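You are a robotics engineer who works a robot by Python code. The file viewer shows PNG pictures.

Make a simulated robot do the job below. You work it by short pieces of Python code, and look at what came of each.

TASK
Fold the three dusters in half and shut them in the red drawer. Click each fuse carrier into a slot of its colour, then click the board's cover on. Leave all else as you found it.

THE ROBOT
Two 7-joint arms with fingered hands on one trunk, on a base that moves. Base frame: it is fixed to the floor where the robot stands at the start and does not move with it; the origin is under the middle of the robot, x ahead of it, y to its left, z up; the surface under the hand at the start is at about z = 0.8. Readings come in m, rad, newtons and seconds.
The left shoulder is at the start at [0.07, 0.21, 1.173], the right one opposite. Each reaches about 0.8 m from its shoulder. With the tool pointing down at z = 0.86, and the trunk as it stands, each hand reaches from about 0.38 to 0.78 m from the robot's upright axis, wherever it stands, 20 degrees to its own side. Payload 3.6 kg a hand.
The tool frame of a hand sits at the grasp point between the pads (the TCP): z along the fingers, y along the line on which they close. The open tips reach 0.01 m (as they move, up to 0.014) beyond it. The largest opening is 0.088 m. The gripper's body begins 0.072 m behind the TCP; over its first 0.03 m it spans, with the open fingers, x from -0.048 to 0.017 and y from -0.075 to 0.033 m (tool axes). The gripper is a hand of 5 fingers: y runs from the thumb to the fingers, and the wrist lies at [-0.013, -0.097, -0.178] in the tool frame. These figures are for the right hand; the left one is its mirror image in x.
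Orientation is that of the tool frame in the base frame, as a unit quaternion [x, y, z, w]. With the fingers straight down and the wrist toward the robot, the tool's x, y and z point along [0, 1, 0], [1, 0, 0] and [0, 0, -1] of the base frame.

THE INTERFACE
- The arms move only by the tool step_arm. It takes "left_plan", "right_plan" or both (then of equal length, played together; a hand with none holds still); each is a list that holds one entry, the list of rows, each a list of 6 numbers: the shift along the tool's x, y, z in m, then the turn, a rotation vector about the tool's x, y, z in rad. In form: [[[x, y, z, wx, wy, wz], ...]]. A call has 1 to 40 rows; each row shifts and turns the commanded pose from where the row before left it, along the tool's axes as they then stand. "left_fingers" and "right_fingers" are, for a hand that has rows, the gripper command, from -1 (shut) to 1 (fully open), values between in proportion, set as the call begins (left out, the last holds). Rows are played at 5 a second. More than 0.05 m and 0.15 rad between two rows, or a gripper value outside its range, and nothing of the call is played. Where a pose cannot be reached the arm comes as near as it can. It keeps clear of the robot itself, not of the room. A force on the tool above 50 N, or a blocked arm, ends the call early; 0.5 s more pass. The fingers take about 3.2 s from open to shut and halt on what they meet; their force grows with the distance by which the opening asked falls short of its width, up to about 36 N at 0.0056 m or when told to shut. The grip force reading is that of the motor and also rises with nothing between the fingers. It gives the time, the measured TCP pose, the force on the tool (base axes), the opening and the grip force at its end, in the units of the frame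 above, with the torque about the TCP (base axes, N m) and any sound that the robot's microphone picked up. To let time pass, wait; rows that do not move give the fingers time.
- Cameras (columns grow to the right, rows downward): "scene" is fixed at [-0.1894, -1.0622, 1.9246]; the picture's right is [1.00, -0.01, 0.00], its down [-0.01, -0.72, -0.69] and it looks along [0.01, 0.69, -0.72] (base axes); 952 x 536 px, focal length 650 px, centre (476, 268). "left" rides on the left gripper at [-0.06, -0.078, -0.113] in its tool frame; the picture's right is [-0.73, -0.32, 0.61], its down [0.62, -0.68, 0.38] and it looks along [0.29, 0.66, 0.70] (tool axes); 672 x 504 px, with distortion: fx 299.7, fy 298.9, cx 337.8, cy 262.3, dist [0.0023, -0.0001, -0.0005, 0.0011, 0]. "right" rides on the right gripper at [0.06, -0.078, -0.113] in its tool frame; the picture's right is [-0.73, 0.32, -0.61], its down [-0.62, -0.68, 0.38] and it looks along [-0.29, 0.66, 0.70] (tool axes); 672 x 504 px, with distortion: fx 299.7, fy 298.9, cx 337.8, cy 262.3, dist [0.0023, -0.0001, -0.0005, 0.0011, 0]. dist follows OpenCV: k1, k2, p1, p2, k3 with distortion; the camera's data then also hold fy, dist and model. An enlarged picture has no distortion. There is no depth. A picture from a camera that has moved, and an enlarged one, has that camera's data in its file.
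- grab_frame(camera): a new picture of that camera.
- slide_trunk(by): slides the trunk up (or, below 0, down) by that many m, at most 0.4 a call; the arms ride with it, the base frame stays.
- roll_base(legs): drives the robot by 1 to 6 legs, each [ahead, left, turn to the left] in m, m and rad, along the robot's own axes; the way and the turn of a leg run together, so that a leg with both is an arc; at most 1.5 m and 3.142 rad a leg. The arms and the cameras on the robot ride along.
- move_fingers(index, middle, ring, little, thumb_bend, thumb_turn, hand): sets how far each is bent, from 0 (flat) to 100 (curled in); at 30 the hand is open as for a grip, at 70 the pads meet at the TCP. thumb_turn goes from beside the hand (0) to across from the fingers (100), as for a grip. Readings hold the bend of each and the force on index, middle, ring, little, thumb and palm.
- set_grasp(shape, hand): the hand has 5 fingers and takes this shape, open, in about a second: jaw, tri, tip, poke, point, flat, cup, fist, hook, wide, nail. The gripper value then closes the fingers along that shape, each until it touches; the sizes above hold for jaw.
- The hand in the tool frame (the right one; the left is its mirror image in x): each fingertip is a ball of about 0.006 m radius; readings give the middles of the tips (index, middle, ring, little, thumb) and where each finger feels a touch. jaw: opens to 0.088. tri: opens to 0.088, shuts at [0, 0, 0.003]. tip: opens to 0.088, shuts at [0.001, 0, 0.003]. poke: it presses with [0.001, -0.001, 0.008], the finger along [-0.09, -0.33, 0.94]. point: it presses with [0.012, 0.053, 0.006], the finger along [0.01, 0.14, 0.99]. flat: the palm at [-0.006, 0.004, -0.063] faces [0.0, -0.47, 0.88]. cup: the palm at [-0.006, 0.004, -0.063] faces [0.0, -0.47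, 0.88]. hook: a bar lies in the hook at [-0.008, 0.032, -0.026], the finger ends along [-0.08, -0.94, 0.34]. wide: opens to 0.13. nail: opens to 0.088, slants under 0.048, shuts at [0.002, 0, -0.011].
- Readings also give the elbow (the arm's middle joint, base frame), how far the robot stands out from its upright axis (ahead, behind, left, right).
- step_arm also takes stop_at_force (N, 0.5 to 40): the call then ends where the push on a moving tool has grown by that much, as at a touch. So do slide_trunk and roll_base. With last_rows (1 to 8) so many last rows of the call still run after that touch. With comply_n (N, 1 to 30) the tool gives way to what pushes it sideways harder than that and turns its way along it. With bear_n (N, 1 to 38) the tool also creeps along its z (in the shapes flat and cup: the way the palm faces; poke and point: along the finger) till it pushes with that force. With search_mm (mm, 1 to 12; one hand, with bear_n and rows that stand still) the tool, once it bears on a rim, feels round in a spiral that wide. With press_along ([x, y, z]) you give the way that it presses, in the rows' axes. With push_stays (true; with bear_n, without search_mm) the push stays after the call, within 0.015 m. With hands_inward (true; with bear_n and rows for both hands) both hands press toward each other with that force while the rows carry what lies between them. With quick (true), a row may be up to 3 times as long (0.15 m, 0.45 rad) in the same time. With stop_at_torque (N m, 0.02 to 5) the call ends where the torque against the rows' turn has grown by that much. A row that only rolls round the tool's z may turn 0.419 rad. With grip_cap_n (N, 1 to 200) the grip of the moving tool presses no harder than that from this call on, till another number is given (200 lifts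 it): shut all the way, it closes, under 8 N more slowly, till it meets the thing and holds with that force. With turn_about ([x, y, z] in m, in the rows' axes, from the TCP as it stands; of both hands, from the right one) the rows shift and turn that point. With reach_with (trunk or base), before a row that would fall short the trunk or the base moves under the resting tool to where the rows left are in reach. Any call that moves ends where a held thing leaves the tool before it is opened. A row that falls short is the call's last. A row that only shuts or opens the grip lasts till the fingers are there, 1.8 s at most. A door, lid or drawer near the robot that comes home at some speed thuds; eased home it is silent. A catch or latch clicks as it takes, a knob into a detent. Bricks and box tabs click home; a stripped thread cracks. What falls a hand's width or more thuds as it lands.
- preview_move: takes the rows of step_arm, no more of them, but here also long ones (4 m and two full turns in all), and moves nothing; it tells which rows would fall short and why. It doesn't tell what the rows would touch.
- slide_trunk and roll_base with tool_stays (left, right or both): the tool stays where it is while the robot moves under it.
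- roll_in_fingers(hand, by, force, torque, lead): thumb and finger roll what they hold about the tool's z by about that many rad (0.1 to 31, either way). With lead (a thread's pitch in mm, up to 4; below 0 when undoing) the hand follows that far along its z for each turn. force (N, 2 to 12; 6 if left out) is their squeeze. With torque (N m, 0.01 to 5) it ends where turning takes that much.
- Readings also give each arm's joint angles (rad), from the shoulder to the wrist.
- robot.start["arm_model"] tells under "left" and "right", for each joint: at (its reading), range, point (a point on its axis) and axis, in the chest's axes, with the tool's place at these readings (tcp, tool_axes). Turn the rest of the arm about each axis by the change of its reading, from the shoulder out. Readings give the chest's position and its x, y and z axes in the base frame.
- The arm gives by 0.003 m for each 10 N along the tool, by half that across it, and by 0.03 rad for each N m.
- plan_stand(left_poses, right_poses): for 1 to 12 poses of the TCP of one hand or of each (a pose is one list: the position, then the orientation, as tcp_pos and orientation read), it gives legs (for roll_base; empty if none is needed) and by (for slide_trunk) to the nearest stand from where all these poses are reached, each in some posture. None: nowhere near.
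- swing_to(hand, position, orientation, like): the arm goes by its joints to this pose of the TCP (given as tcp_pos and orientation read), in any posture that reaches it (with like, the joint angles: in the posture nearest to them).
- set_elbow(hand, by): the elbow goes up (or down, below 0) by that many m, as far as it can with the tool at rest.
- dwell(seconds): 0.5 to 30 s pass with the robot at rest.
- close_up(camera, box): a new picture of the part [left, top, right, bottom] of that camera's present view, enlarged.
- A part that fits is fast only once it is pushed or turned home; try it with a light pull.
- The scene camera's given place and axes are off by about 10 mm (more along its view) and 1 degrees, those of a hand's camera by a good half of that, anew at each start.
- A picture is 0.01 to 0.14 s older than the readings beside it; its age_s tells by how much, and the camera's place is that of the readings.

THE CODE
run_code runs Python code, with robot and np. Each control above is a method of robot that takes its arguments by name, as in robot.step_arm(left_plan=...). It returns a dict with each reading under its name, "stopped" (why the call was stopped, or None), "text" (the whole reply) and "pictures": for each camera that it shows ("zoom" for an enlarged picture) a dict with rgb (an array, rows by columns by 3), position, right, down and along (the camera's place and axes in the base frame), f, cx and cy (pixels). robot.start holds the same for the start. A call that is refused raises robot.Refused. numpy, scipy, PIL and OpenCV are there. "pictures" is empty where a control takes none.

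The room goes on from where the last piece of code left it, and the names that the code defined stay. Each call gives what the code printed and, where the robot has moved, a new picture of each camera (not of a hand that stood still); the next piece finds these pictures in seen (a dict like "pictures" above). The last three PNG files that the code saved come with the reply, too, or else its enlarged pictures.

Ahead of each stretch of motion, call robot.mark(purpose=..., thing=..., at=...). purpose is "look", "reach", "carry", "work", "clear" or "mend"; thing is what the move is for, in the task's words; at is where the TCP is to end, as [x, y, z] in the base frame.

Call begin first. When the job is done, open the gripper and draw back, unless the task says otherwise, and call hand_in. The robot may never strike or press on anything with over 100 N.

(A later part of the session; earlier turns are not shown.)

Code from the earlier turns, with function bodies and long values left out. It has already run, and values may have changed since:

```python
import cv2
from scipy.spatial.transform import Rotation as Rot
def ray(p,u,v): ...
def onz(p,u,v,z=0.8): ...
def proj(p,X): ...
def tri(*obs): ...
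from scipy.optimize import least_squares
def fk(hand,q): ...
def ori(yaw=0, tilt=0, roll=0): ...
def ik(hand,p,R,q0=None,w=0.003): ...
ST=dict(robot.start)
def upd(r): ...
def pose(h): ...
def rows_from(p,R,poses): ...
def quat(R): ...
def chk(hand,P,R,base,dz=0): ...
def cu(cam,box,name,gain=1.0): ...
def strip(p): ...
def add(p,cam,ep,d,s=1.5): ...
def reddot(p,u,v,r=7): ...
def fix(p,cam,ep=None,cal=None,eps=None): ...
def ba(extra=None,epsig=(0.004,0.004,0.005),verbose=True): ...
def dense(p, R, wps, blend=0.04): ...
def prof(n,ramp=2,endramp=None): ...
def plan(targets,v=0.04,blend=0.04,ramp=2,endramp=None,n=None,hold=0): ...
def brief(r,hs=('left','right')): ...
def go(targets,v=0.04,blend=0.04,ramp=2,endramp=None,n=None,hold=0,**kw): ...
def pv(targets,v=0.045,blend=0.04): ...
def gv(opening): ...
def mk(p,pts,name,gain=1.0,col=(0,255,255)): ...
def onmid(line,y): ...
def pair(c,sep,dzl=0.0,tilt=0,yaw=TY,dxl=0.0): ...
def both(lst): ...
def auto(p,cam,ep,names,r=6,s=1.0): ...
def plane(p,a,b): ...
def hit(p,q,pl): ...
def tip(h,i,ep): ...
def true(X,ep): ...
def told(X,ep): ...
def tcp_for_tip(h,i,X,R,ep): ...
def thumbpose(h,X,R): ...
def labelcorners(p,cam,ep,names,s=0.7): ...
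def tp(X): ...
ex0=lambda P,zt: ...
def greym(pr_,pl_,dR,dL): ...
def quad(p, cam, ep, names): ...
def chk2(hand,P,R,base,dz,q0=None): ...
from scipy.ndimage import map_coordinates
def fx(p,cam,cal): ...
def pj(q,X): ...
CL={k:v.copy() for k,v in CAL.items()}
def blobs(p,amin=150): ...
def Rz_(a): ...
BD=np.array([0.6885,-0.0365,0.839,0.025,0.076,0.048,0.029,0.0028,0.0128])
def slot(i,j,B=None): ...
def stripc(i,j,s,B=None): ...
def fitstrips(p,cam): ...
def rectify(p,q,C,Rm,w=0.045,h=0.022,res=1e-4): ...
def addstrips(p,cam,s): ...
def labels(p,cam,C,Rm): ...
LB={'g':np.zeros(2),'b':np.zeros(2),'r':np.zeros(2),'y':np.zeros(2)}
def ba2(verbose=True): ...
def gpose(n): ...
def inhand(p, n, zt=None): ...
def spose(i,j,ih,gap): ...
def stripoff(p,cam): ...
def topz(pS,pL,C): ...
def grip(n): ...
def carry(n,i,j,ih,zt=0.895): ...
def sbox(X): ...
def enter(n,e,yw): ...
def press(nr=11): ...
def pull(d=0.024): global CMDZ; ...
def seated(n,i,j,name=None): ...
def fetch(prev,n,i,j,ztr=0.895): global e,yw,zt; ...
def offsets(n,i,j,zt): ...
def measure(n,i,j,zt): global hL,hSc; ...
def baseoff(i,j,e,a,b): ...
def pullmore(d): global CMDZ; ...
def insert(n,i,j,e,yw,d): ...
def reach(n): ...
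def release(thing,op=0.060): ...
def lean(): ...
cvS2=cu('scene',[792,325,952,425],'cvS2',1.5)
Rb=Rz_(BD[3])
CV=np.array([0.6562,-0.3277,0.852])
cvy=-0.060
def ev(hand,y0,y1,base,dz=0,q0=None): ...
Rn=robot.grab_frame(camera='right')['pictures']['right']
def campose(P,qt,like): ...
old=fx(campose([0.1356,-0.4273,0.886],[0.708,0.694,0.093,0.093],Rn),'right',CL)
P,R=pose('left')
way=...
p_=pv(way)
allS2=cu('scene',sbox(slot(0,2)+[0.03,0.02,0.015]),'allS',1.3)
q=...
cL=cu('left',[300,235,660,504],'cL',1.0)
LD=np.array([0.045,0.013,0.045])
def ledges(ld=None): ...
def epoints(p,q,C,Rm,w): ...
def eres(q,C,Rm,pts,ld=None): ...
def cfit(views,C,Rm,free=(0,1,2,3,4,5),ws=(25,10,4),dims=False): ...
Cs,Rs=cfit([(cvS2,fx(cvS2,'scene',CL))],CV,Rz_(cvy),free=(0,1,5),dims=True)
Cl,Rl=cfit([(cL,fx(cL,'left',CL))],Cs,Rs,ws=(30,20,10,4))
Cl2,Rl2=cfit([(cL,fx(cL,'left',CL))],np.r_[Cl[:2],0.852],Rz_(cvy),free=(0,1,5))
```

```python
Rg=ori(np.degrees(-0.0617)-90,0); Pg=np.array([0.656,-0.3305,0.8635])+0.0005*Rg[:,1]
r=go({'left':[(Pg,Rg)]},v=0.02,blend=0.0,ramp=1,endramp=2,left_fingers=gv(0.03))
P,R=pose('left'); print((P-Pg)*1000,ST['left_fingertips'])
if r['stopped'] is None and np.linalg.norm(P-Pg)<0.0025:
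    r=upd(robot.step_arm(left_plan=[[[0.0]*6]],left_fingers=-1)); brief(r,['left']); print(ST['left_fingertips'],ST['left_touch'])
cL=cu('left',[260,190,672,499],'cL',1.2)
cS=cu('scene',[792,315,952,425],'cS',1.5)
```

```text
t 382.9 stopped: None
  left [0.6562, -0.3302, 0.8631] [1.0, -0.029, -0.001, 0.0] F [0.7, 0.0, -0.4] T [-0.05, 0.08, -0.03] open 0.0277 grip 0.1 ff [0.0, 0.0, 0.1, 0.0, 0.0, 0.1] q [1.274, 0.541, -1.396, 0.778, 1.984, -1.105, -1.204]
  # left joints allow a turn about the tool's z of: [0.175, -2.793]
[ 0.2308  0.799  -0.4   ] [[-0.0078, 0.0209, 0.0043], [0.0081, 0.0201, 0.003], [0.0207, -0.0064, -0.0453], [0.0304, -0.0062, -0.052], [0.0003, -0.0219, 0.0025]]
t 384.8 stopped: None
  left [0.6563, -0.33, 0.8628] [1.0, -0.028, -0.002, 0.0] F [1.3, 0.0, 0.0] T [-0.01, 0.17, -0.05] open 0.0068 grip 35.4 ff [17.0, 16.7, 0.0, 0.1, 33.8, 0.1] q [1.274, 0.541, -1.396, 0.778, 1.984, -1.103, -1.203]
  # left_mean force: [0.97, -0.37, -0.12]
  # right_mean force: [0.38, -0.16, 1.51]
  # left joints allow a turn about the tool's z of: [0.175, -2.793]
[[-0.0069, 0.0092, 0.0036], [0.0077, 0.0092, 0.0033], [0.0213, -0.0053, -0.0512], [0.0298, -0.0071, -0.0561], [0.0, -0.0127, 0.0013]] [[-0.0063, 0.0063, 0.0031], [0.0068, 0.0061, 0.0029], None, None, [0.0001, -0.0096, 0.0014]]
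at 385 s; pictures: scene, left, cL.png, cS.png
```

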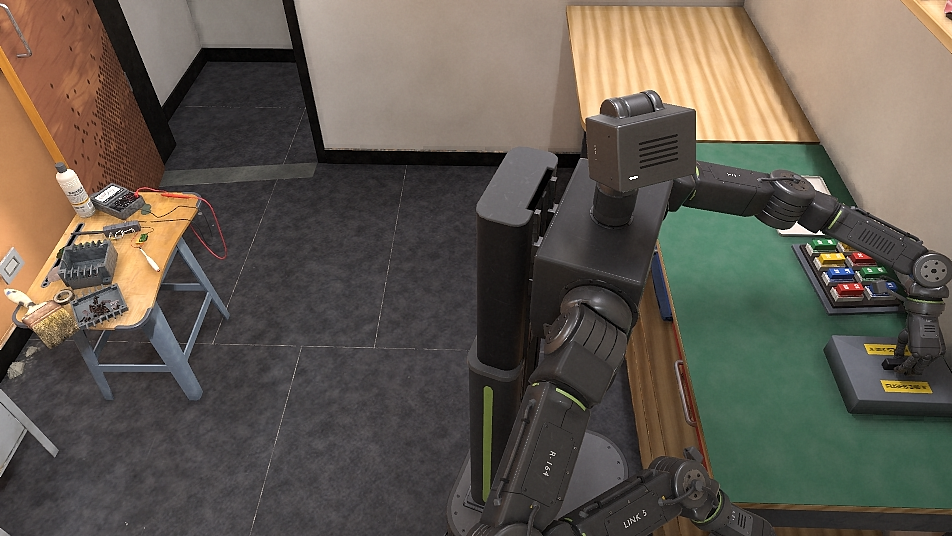

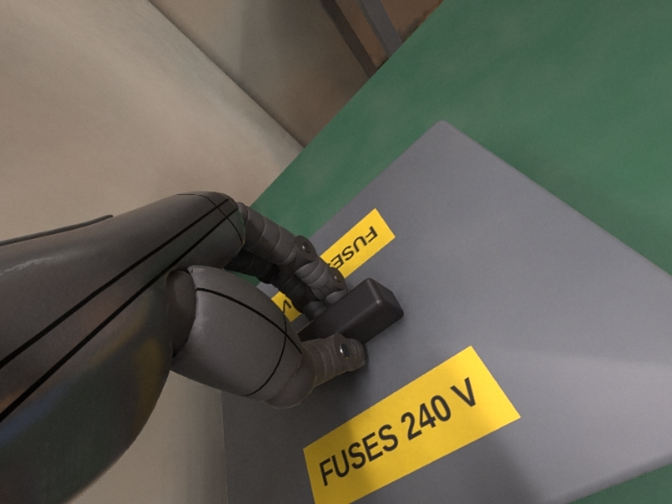

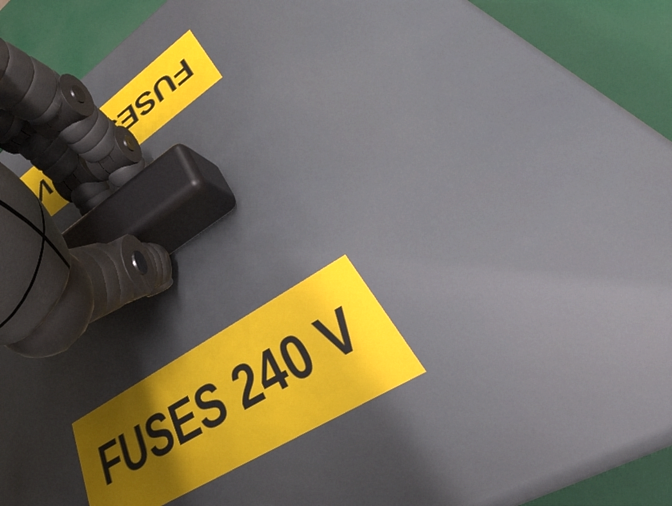

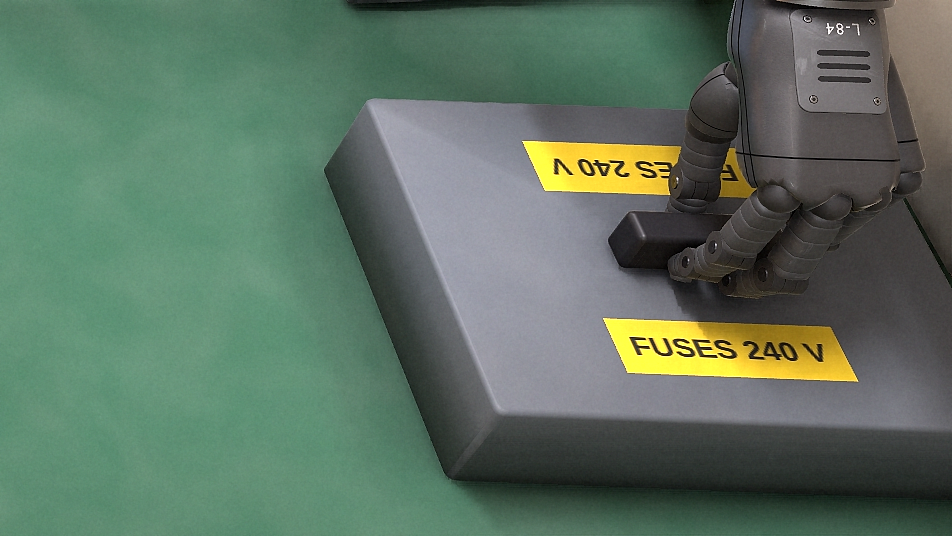

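```python
P,R=pose('left')
Cl,Rl=cfit([(cL,fx(cL,'left',CL))],Cl2,Rl2,ws=(12,8,4))
IH=(R.T@(Cl-P),R.T@Rl); print(IH[0],Rot.from_matrix(IH[1]).as_euler('xyz'))
def totold(X):
    return Rz_(-0.0025)@(np.array(X)-[0.6564,-0.3273,0])+[0.656,-0.3305,0]
Rt=Rz_(BD[3]-0.0025+np.pi/2); Ct=totold(np.r_[BD[:2],0.866+0.052])
Rh=ori(np.degrees(BD[3]-0.0025-(Rot.from_matrix(Rl).as_euler('xyz')[2]-np.arctan2(R[1,1],R[0,1])-np.pi/2)),0); Ph=Ct-Rh@IH[0]; print(Ph,np.arctan2(Rh[1,1],Rh[0,1]))
way={'left':[(np.r_[P[:2],0.945],R),(np.array([0.66,-0.10,0.945]),ori(-8,0)),(np.r_[Ph[:2],0.943],Rh),(Ph,Rh)]}
p_=pv(way)
if 'every row is in reach' in p_['text']:
    robot.mark(purpose='carry',thing="board's cover",at=Ph.tolist())
    r=go(way,v=0.035,blend=0.025,endramp=3); print(ST['left_fingertips'],ST['left_touch'])
    cL=cu('left',[260,190,672,499],'cL',1.2)
    cS=cu('scene',[760,190,952,330],'cS',1.5)
```

```text
fit n [113] median 0.05 [ 0.6564 -0.3289  0.8514] rpy [ 0.0003 -0.0024 -0.0668]
[ 0.0001 -0.0011  0.0114] [-3.1411  0.0064  0.0108]
[ 0.6918 -0.0389  0.9294] 0.030603770566886405
every row is in reach
left fingertips at the last pose, as now bent (base frame): [[0.702, -0.046, 0.927], [0.701, -0.032, 0.927], [0.686, -0.018, 0.981], [0.684, -0.009, 0.986], [0.679, -0.039, 0.928]]
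t 390.3 stopped: None
  left [0.6929, -0.0386, 0.9296] [0.699, 0.715, 0.001, 0.002] F [0.4, 0.0, -3.2] T [-0.04, 0.03, -0.02] open 0.0053 grip 35.9 ff [18.9, 15.3, 0.1, 0.1, 33.9, 0.1] q [1.473, 1.283, -1.649, 1.489, 1.091, -0.897, 0.822]
  # left joints allow a turn about the tool's z of: [1.396, -1.396]
[[-0.0065, 0.0077, 0.0033], [0.0078, 0.0101, 0.0027], [0.0203, -0.0035, -0.0551], [0.0315, -0.0049, -0.0582], [0.0012, -0.0122, 0.0018]] [[-0.0071, 0.006, 0.0023], [0.008, 0.0067, 0.0032], None, None, [0.0012, -0.0098, 0.0017]]
at 390 s; pictures: scene, left, cL.png, cS.png
```

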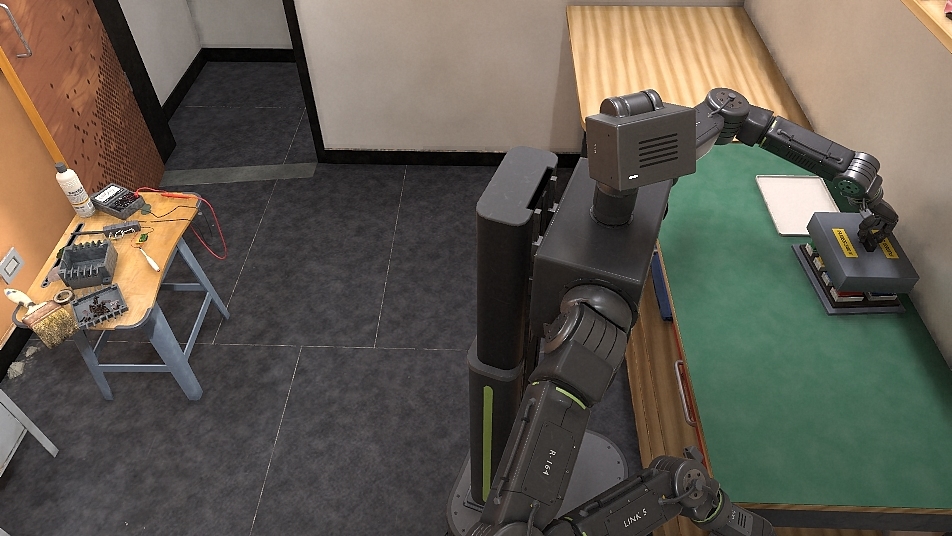

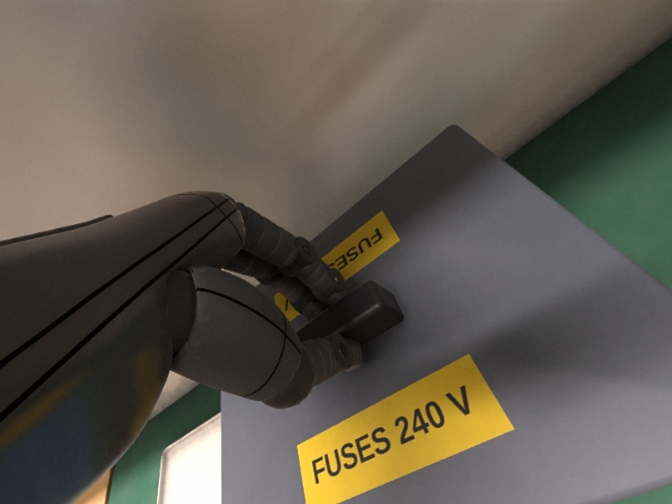

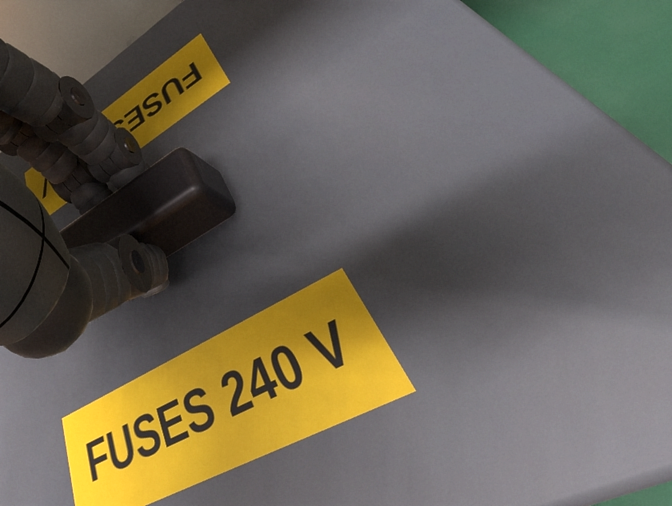

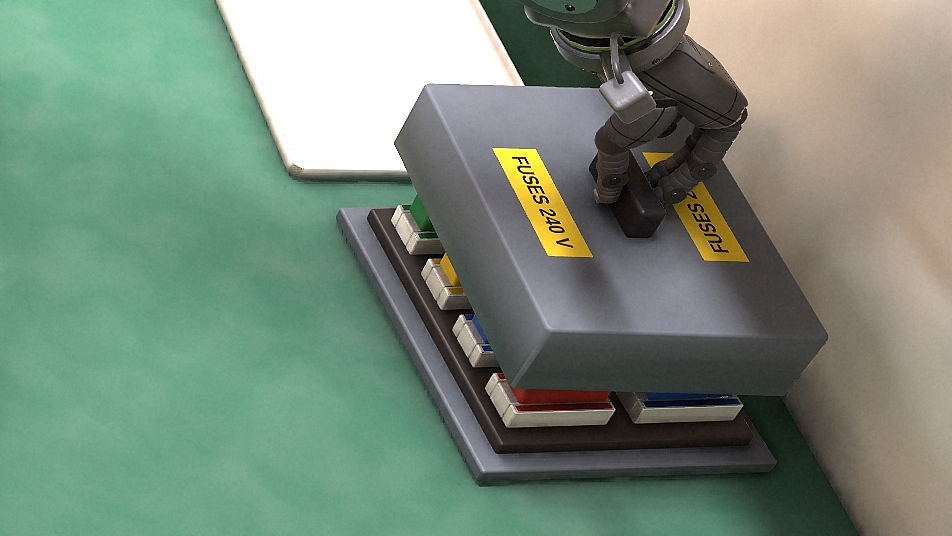

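```python
def cmeasure(guess=None,ws=(25,15,8,4)):
    global cL,cS,IH
    cL=cu('left',[260,190,672,499],'cL',1.2); cS=cu('scene',[772,205,952,325],'cS',1.5)
    P,R=pose('left'); Cl,Rl=cfit([(cL,fx(cL,'left',CL))],P+R@IH[0],R@IH[1],ws=ws); IH=(R.T@(Cl-P),R.T@Rl)
    C0=Rz_(0.0025)@(Cl-[0.656,-0.3305,0])+[0.6564,-0.3273,0]
    Cs,Rs=cfit([(cS,fx(cS,'scene',CL))],C0,Rz_(0.0025)@Rl,free=(0,1,5),ws=(10,6,4))
    Cs6,Rs6=cfit([(cS,fx(cS,'scene',CL))],Cs,Rs,free=(0,1,3,4,5),ws=(4,))
    Rt=Rz_(BD[3]+np.pi/2)
    for nm,c,r_ in (('hand cam',C0,Rz_(0.0025)@Rl),('scene',Cs,Rs),('scene5',Cs6,Rs6)):
        bot=c-0.052*r_[:,2]; print(nm,'bottom centre - board mm',np.round((bot-np.r_[BD[:2],0.822])*1000,2),'rot err',Rot.from_matrix(r_@Rt.T).as_rotvec())
    return Cs,Rs
Cs,Rs=cmeasure(); print(IH[0],Rot.from_matrix(IH[1]).as_euler('xyz'))
```

```text
fit n [115] median 0.04 [ 0.6905 -0.0368  0.9178] rpy [ 0.0284 -0.0142  1.5339]
  fit n [138] median 0.05 [ 0.6893 -0.0345  0.9178] rpy [ 0.0284 -0.0142  1.5363]
  fit n [138] median 0.04 [ 0.6893 -0.0345  0.9178] rpy [ 0.0282 -0.0164  1.5373]
hand cam bottom centre - board mm [-1.68  2.84 43.86] rot err [ 0.0144  0.0284 -0.0565]
scene bottom centre - board mm [-2.58  1.86 43.86] rot err [ 0.0144  0.0284 -0.0566]
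scene5 bottom centre - board mm [-2.56  2.   43.86] rot err [ 0.0166  0.0281 -0.0556]
[ 0.0019 -0.0024  0.0118] [-3.1088  0.0154  0.0596]
at 390 s; pictures: cL.png, cS.png
```

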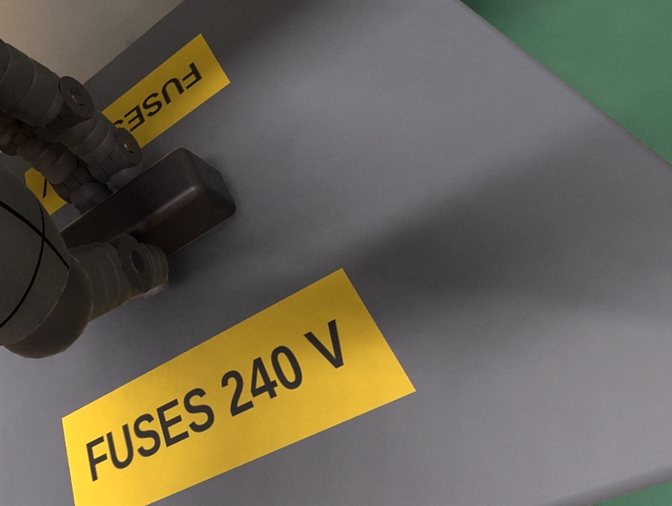

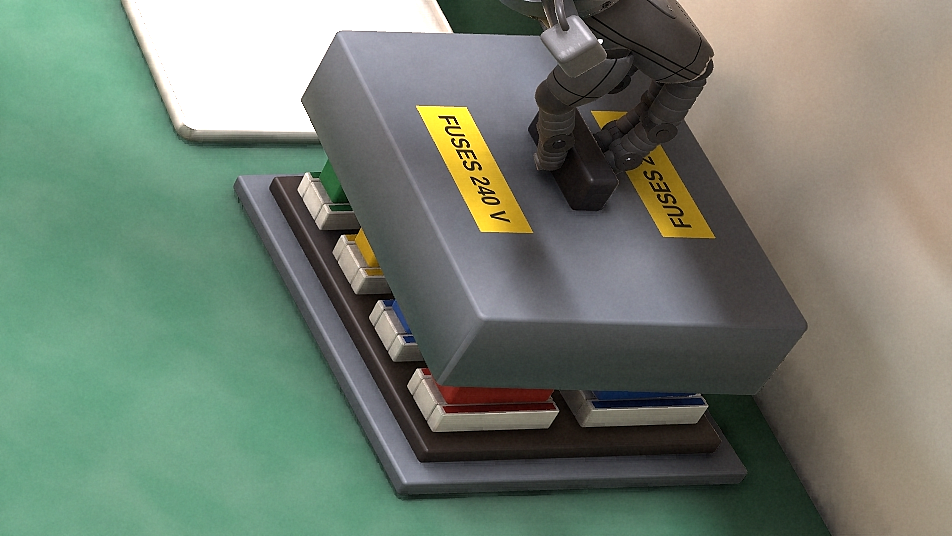

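```python
def cgoal(Cs,Rs,gap,dxy=(0,0)):
    # hand pose that puts the cover level and centred, its rim `gap` over the dark plate
    P,R=pose('left'); Rt=Rz_(BD[3]+np.pi/2); D=Rt@Rs.T
    rel=P-totold(np.r_[Cs[:2],0])*[1,1,0]-[0,0,Cs[2]]
    c_now=P+R@IH[0]; shift=np.r_[BD[:2]+dxy,0.822+0.052+gap]-Cs
    return c_now+shift-D@(R@IH[0]),D@R
Pn,Rn_=cgoal(Cs,Rs,0.003); P,R=pose('left')
robot.mark(purpose='carry',thing="board's cover",at=Pn.tolist())
r=go({'left':[(np.r_[Pn[:2],P[2]-0.014],Rn_),(Pn,Rn_)]},v=0.008,blend=0.004,ramp=1,endramp=2)
Cs,Rs=cmeasure()
```

```text
t 392.5 stopped: None
  left [0.694, -0.04, 0.8888] [0.678, 0.735, 0.005, 0.016] F [0.6, -0.3, -3.1] T [0.01, 0.06, 0.05] open 0.0053 grip 36.0 ff [19.1, 14.4, 0.1, 0.1, 33.5, 0.0] q [1.379, 1.257, -1.665, 1.473, 0.97, -0.812, 0.995]
  # left joints allow a turn about the tool's z of: [1.571, -1.571]
  fit n [115] median 0.04 [ 0.6918 -0.0386  0.8769] rpy [0.0046 0.002  1.5859]
  fit n [138] median 0.07 [ 0.6905 -0.0358  0.8769] rpy [0.0046 0.002  1.5883]
  fit n [138] median 0.05 [ 0.6905 -0.0358  0.8769] rpy [0.0041 0.     1.5889]
hand cam bottom centre - board mm [0.76 0.18 2.88] rot err [-0.0021  0.0046 -0.0047]
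scene bottom centre - board mm [-0.17 -0.34  2.88] rot err [-0.0021  0.0046 -0.0048]
scene5 bottom centre - board mm [-0.14 -0.22  2.88] rot err [-0.0001  0.0041 -0.0042]
at 393 s; pictures: scene, left, cL.png, cS.png
```

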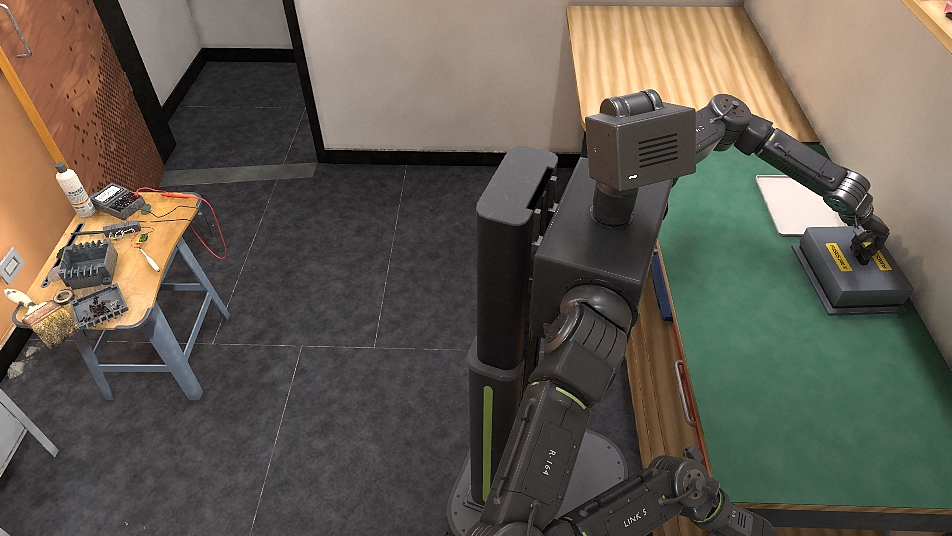

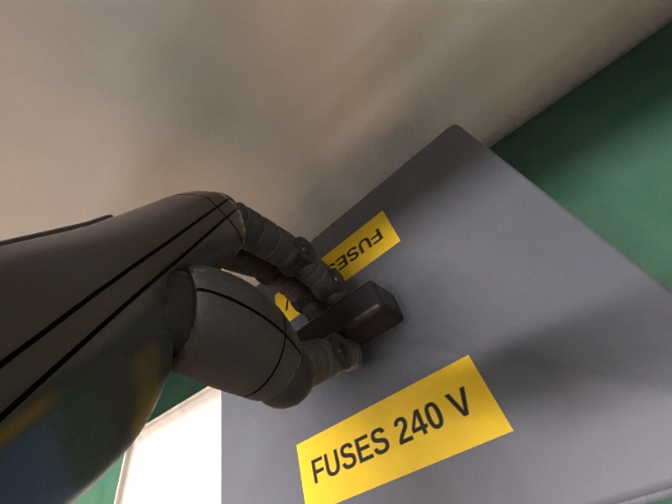

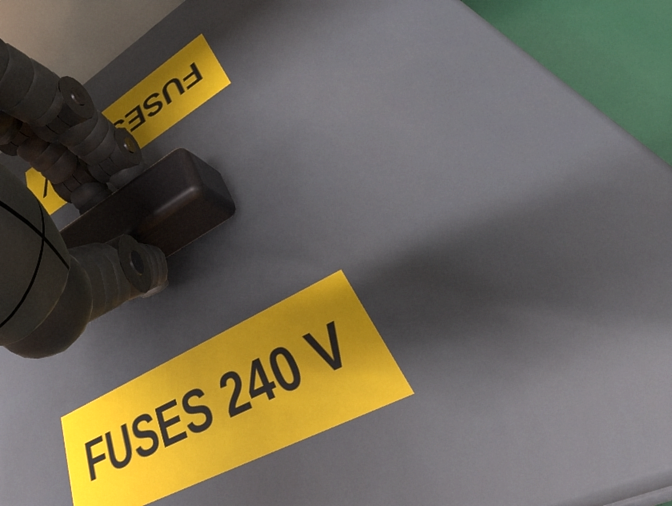

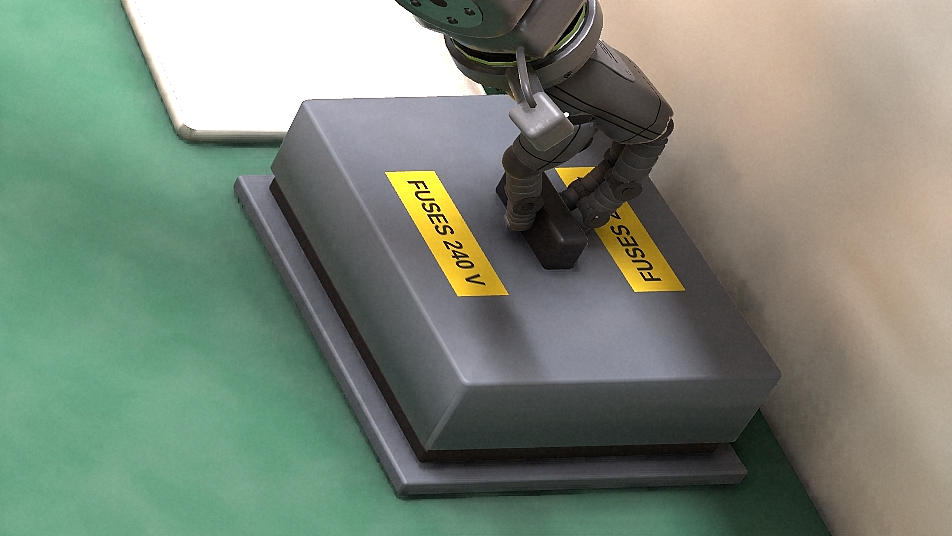

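```python
Pn,Rn_=cgoal(Cs,Rs,-0.005); P,R=pose('left')
robot.mark(purpose='work',thing="board's cover",at=(Pn-[0,0,0.005]).tolist())
way=[(np.r_[Pn[:2],z],Rn_) for z in np.linspace(P[2]-0.001,Pn[2],4)]
r=upd(robot.step_arm(left_plan=[rows_from(P,R,way)],stop_at_force=8)); brief(r,['left'])
Cs,Rs=cmeasure(ws=(12,8,4))
```

```text
t 393.8 stopped: None
  left [0.6929, -0.0404, 0.885] [0.676, 0.737, 0.008, 0.019] F [1.0, 0.0, 4.4] T [0.04, 0.15, 0.02] open 0.0049 grip 36.2 ff [19.5, 15.0, 0.0, 0.1, 34.7, 0.1] q [1.365, 1.253, -1.667, 1.473, 0.946, -0.801, 1.023]
  # left joints allow a turn about the tool's z of: [0.349, -1.571]
  fit n [121] median 0.05 [ 0.6909 -0.0388  0.8735] rpy [0.0006 0.     1.545 ]
  fit n [138] median 0.04 [ 0.6896 -0.0364  0.8735] rpy [0.0006 0.     1.5471]
  fit n [138] median 0.03 [ 0.6896 -0.0364  0.8735] rpy [ 0.0007 -0.0024  1.5484]
hand cam bottom centre - board mm [ 0.14  0.08 -0.5 ] rot err [-0.      0.0006 -0.0456]
scene bottom centre - board mm [-0.84 -0.81 -0.5 ] rot err [-0.      0.0006 -0.046 ]
scene5 bottom centre - board mm [-0.84 -0.66 -0.5 ] rot err [ 0.0024  0.0007 -0.0447]
at 394 s; pictures: scene, left, cL.png, cS.png
```

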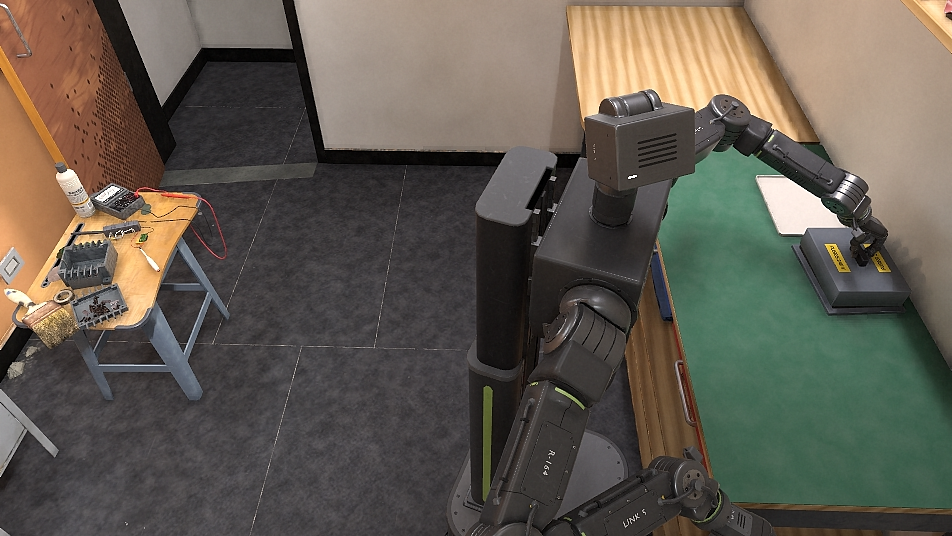

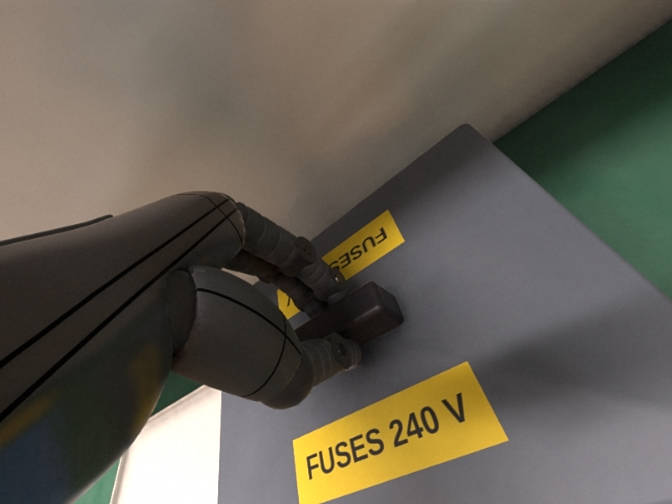

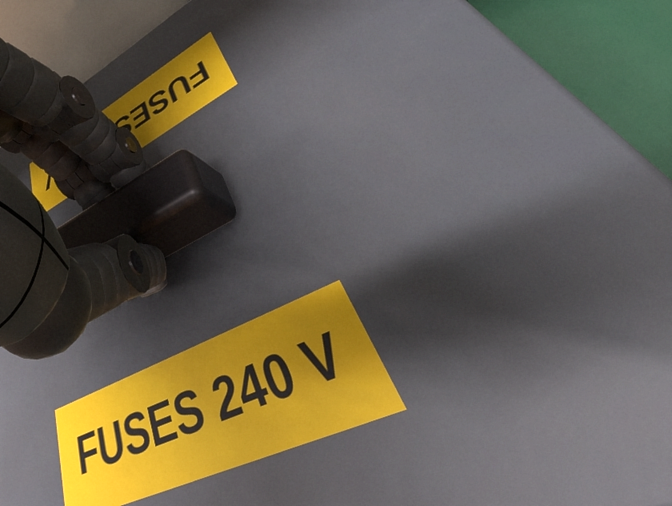

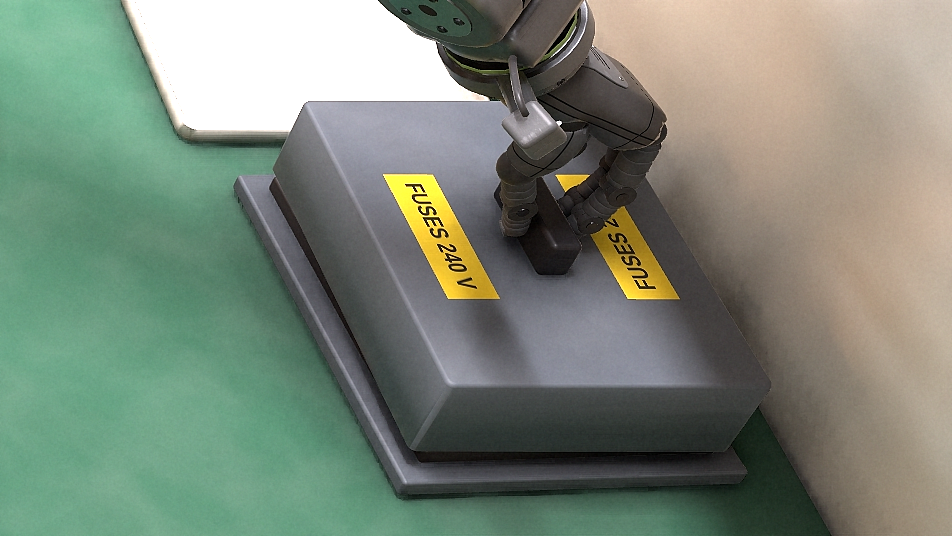

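```python
P,R=pose('left'); cmdP,cmdR=Pn.copy(),Rn_.copy()
Pn,Rn_=cgoal(Cs,Rs,0.0004,dxy=(-0.0003,-0.0003))
robot.mark(purpose='mend',thing="board's cover",at=Pn.tolist())
Dr=Rn_@R.T; rv=Rot.from_matrix(Dr).as_rotvec(); dxy=(Pn-P)*[1,1,0]; up=np.array([0,0,Pn[2]-cmdP[2]])
way=[(cmdP+up,cmdR),(cmdP+up+dxy*0.5,Rot.from_rotvec(rv*0.5).as_matrix()@cmdR),(cmdP+up+dxy,Dr@cmdR)]
r=upd(robot.step_arm(left_plan=[rows_from(cmdP,cmdR,way)])); brief(r,['left']); cmdP,cmdR=way[-1]
print(ST['left_fingertips'],ST['left_touch'])
Cs,Rs=cmeasure(ws=(20,12,8,4)); print(IH[0],Rot.from_matrix(IH[1]).as_euler('xyz'))
```

```text
t 394.9 stopped: None
  left [0.6941, -0.0395, 0.8863] [0.66, 0.751, 0.007, 0.017] F [1.3, -0.1, -3.5] T [-0.02, 0.02, -0.06] open 0.0053 grip 35.9 ff [20.1, 15.3, 0.0, 0.1, 34.8, 0.1] q [1.367, 1.25, -1.658, 1.478, 0.929, -0.84, 1.07]
  # left joints allow a turn about the tool's z of: [0.524, -1.571]
[[-0.0063, 0.0079, 0.0024], [0.0078, 0.0104, 0.004], [0.0203, -0.0035, -0.0551], [0.0315, -0.0049, -0.0582], [0.0012, -0.0122, 0.0018]] [[-0.0073, 0.0064, 0.0033], [0.0068, 0.0073, 0.0031], None, None, [-0.0002, -0.0101, 0.0018]]
  fit n [121] median 0.05 [ 0.6919 -0.0385  0.8744] rpy [0.0045 0.0099 1.6038]
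  fit n [139] median 0.05 [ 0.6905 -0.0361  0.8744] rpy [0.0045 0.0099 1.6042]
  fit n [139] median 0.04 [ 0.6906 -0.0361  0.8744] rpy [0.0043 0.0078 1.6052]
hand cam bottom centre - board mm [ 0.96 -0.17  0.37] rot err [-0.01    0.0042  0.0132]
scene bottom centre - board mm [-0.11 -1.09  0.37] rot err [-0.01    0.0042  0.0111]
scene5 bottom centre - board mm [-0.1  -0.96  0.37] rot err [-0.0079  0.0041  0.012 ]
[ 0.0014 -0.0024  0.0118] [-3.1028  0.0032  0.0957]
at 395 s; pictures: scene, cL.png, cS.png
```

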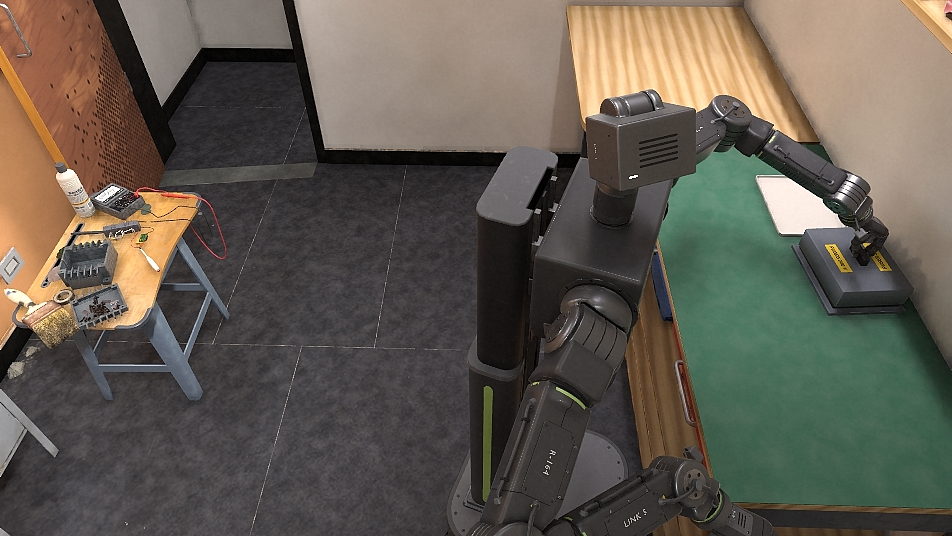

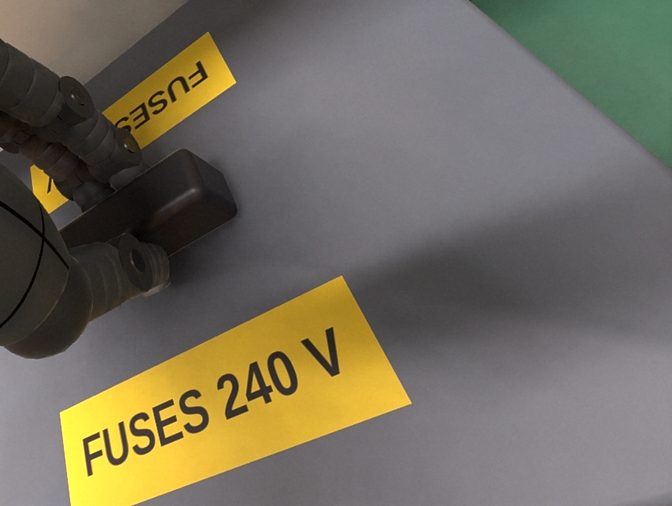

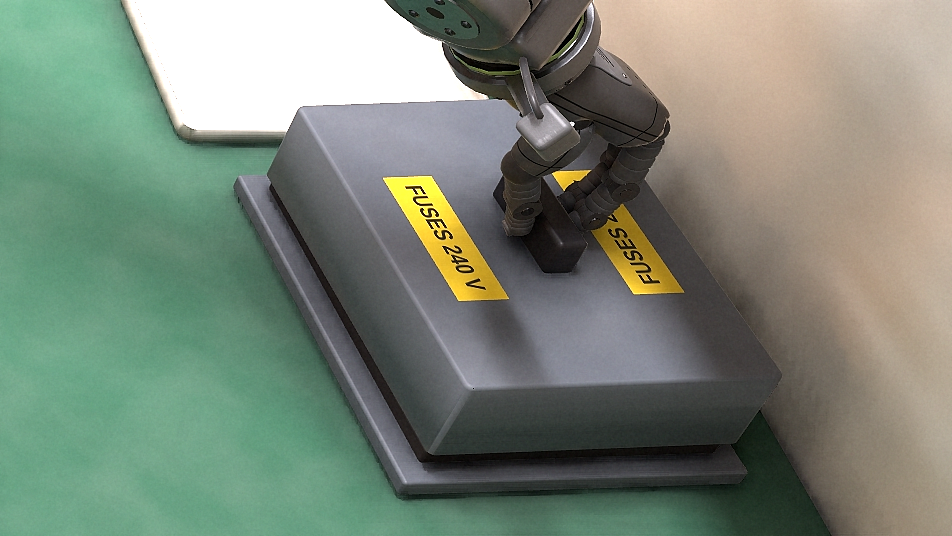

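```python
def cstep(Cs,Rs,down,fy=1.0,ft=1.0,dxy=(0,0),stop=6):
    global cmdP,cmdR
    P,R=pose('left'); Rt=Rz_(BD[3]+np.pi/2); rv=Rot.from_matrix(Rt@Rs.T).as_rotvec()*[ft,ft,fy]; D=Rot.from_rotvec(rv).as_matrix()
    bot=Cs-0.052*Rs[:,2]; arm=R@IH[0]-0.052*Rs[:,2]
    d=(np.r_[BD[:2]+dxy,0]-bot+arm-D@arm)*[1,1,0]
    way=[(cmdP+d,D@cmdR)]+[(cmdP+d-[0,0,z],D@cmdR) for z in np.linspace(0,down,4)[1:]]
    r=upd(robot.step_arm(left_plan=[rows_from(cmdP,cmdR,way)],stop_at_force=stop)); brief(r,['left']); cmdP,cmdR=way[-1]; return r
robot.mark(purpose='work',thing="board's cover",at=[0.694,-0.039,0.876])
r=cstep(Cs,Rs,0.0045,fy=0.9,ft=0.8)
Cs,Rs=cmeasure(ws=(20,12,8,4))
```

```text
t 396.6 stopped: stopped in row 4 (left hand): the force on the tool changed by as much as was asked; the commanded pose now lies on the row's line, as far along as the tool got
  left [0.6938, -0.0393, 0.8852] [0.663, 0.749, 0.013, 0.017] F [0.7, -0.6, 0.5] T [0.03, 0.1, 0.04] open 0.0053 grip 36.2 ff [21.5, 13.7, 0.1, 0.0, 35.1, 0.0] q [1.361, 1.25, -1.658, 1.48, 0.913, -0.836, 1.072]
  # left joints allow a turn about the tool's z of: [0.524, -1.571]
  # stopped in row 4 (left hand): the force on the tool changed by as much as was asked; the commanded pose now lies on the row's line, as far along as the tool got
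  fit n [117] median 0.05 [ 0.6914 -0.0391  0.8734] rpy [0.0012 0.0002 1.6639]
  fit n [139] median 0.07 [ 0.6903 -0.0368  0.8734] rpy [0.0012 0.0002 1.6663]
  fit n [139] median 0.04 [ 0.6903 -0.0368  0.8734] rpy [ 0.0005 -0.0016  1.6667]
hand cam bottom centre - board mm [ 0.61 -0.25 -0.6 ] rot err [-0.0002  0.0012  0.0733]
scene bottom centre - board mm [-0.24 -1.25 -0.6 ] rot err [-0.0002  0.0012  0.0732]
scene5 bottom centre - board mm [-0.2  -1.14 -0.6 ] rot err [0.0016 0.0006 0.0736]
at 397 s; pictures: scene, cL.png, cS.png
```

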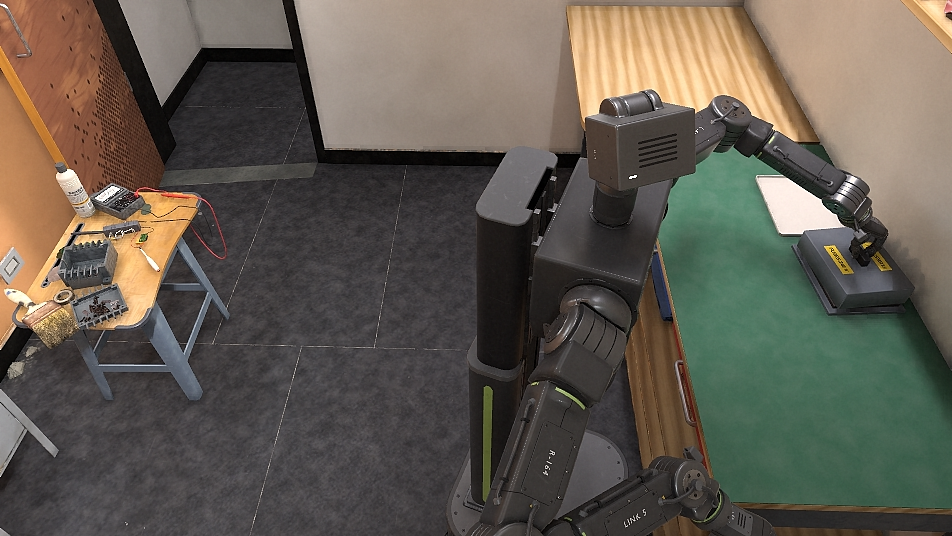

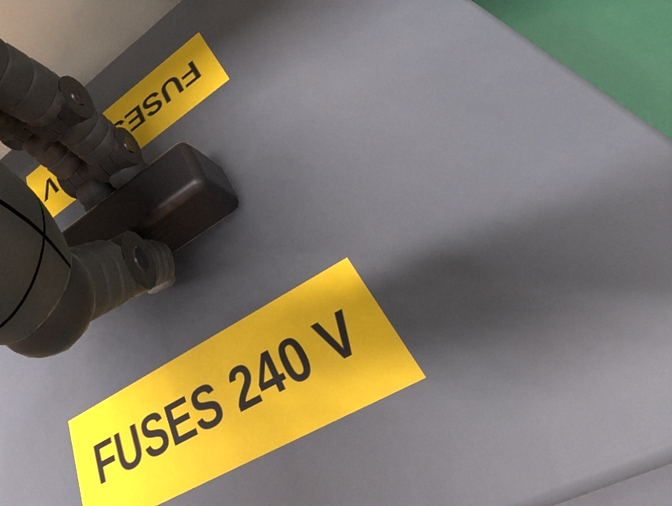

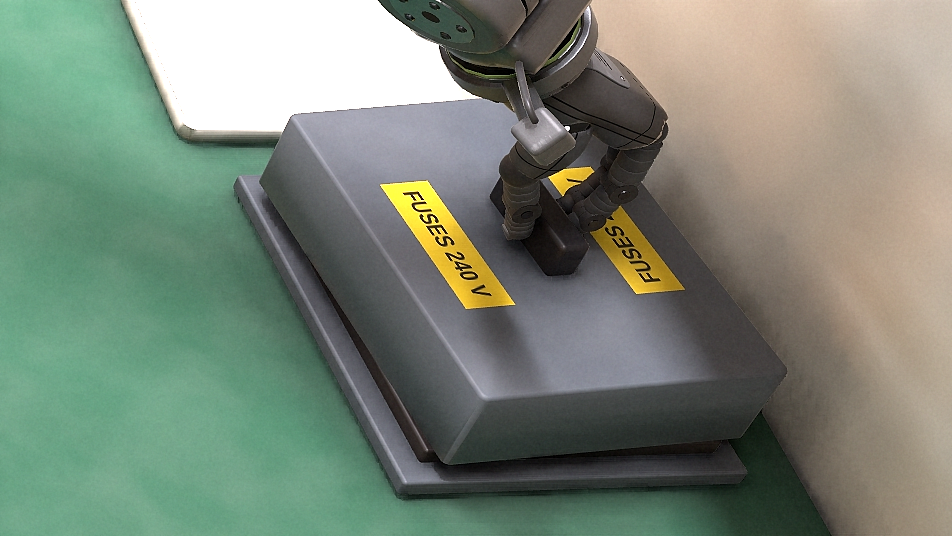

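```python
P,R=pose('left'); cmdP,cmdR=P.copy(),R.copy()
robot.mark(purpose='work',thing="board's cover",at=[0.694,-0.039,0.876])
piv=P+R@IH[0]; d=np.array([0.0002,0.0012,-0.0005]); way=[]
for k,a in enumerate((0.02,0.04,0.052,0.061,0.069,0.077,0.085,0.093)):
    D=Rz_(-a); way.append((piv+D@(P-piv)+d*min(1,(k+1)/2),D@R))
r=upd(robot.step_arm(left_plan=[rows_from(P,R,way)])); brief(r,['left']); cmdP,cmdR=way[-1]
print(ST['left_fingertips'],ST['left_touch'])
Cs,Rs=cmeasure(ws=(25,15,8,4)); print(IH[0],Rot.from_matrix(IH[1]).as_euler('xyz'))
```

```text
t 398.6 stopped: None
  left [0.6936, -0.0382, 0.8853] [0.696, 0.718, 0.01, 0.015] F [0.5, -0.4, -0.9] T [0.01, 0.04, 0.05] open 0.0053 grip 35.7 ff [21.8, 12.9, 0.0, 0.0, 34.8, 0.1] q [1.36, 1.262, -1.656, 1.464, 0.984, -0.775, 0.934]
  # left joints allow a turn about the tool's z of: [0.349, -1.571]
[[-0.0072, 0.0088, 0.0028], [0.0056, 0.0091, 0.003], [0.0203, -0.0035, -0.0551], [0.0315, -0.0049, -0.0582], [-0.0019, -0.0126, 0.0018]] [[-0.0069, 0.0065, 0.0029], [0.006, 0.0055, 0.0026], None, None, [-0.0027, -0.0103, 0.0025]]
  fit n [113] median 0.05 [ 0.6913 -0.0381  0.8736] rpy [0.0008 0.0001 1.633 ]
  fit n [140] median 0.05 [ 0.6898 -0.036   0.8736] rpy [0.0008 0.0001 1.6357]
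  fit n [140] median 0.03 [ 0.6898 -0.036   0.8736] rpy [ 0.0007 -0.002   1.6366]
hand cam bottom centre - board mm [ 0.45  0.75 -0.4 ] rot err [-0.0001  0.0008  0.0424]
scene bottom centre - board mm [-0.71 -0.38 -0.4 ] rot err [-0.0001  0.0008  0.0426]
scene5 bottom centre - board mm [-0.71 -0.27 -0.4 ] rot err [0.002  0.0008 0.0435]
[ 0.0002 -0.0027  0.0116] [-3.1058  0.0086 -0.031 ]
at 399 s; pictures: scene, left, cL.png, cS.png
```

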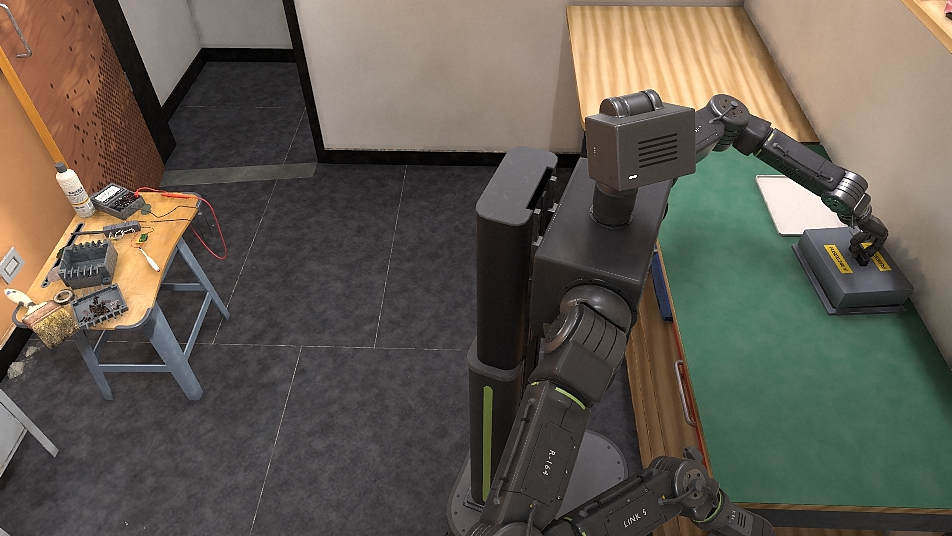

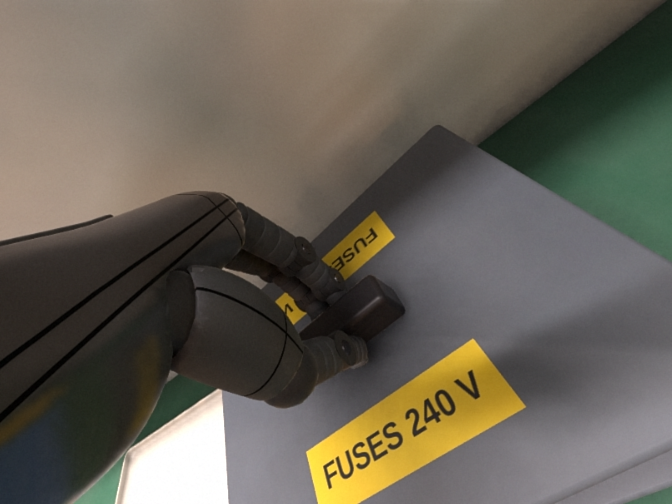

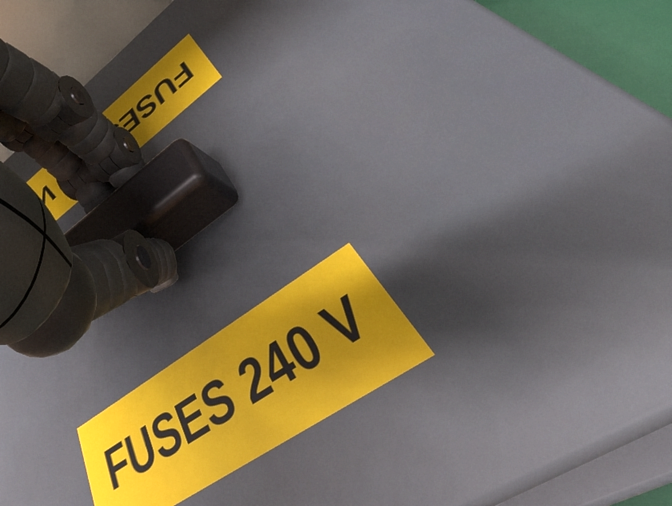

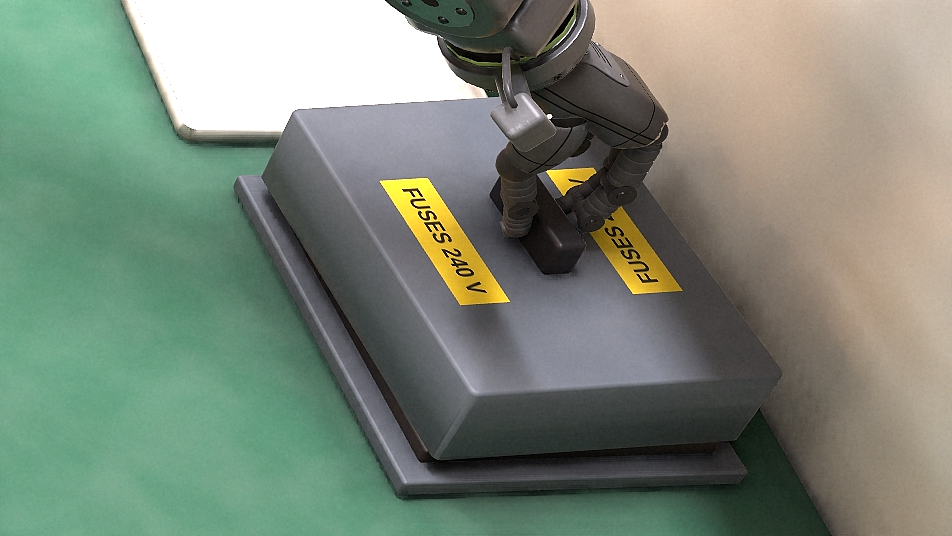

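```python
def sweep(angles,d):
    global cmdP,cmdR
    piv=cmdP+cmdR@IH[0]; way=[]
    for k,a in enumerate(angles):
        D=Rz_(a); way.append((piv+D@(cmdP-piv)+np.array(d)*min(1,(k+1)/2),D@cmdR))
    r=upd(robot.step_arm(left_plan=[rows_from(cmdP,cmdR,way)])); brief(r,['left']); cmdP,cmdR=way[-1]
sweep([-0.015,-0.027,-0.036,-0.044,-0.052],[0.0006,0.0003,-0.0008])
Cs,Rs=cmeasure(ws=(25,15,8,4)); print(IH[0],Rot.from_matrix(IH[1]).as_euler('xyz'))
```

```text
t 400.2 stopped: None
  left [0.6946, -0.037, 0.8832] [0.714, 0.7, 0.012, 0.017] F [-0.5, 0.4, -3.6] T [-0.04, 0.08, 0.08] open 0.0049 grip 36.2 ff [21.9, 12.5, 0.0, 0.1, 35.4, 0.0] q [1.354, 1.269, -1.658, 1.452, 1.018, -0.731, 0.862]
  # left joints allow a turn about the tool's z of: [0.349, -1.745]
  fit n [113] median 0.04 [ 0.692  -0.037   0.8712] rpy [0.0147 0.0238 1.5838]
  fit n [142] median 0.12 [ 0.6908 -0.0346  0.8712] rpy [0.0147 0.0238 1.5864]
  fit n [142] median 0.05 [ 0.6908 -0.0346  0.8712] rpy [0.017  0.022  1.5889]
hand cam bottom centre - board mm [ 0.49  0.63 -2.77] rot err [-0.024   0.0142 -0.007 ]
scene bottom centre - board mm [-0.35 -0.23 -2.77] rot err [-0.024   0.0142 -0.0068]
scene5 bottom centre - board mm [-0.48 -0.14 -2.77] rot err [-0.0223  0.0166 -0.0044]
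[ 0.     -0.0031  0.0119] [-3.086  -0.0157 -0.0336]
at 400 s; pictures: scene, cL.png, cS.png
```

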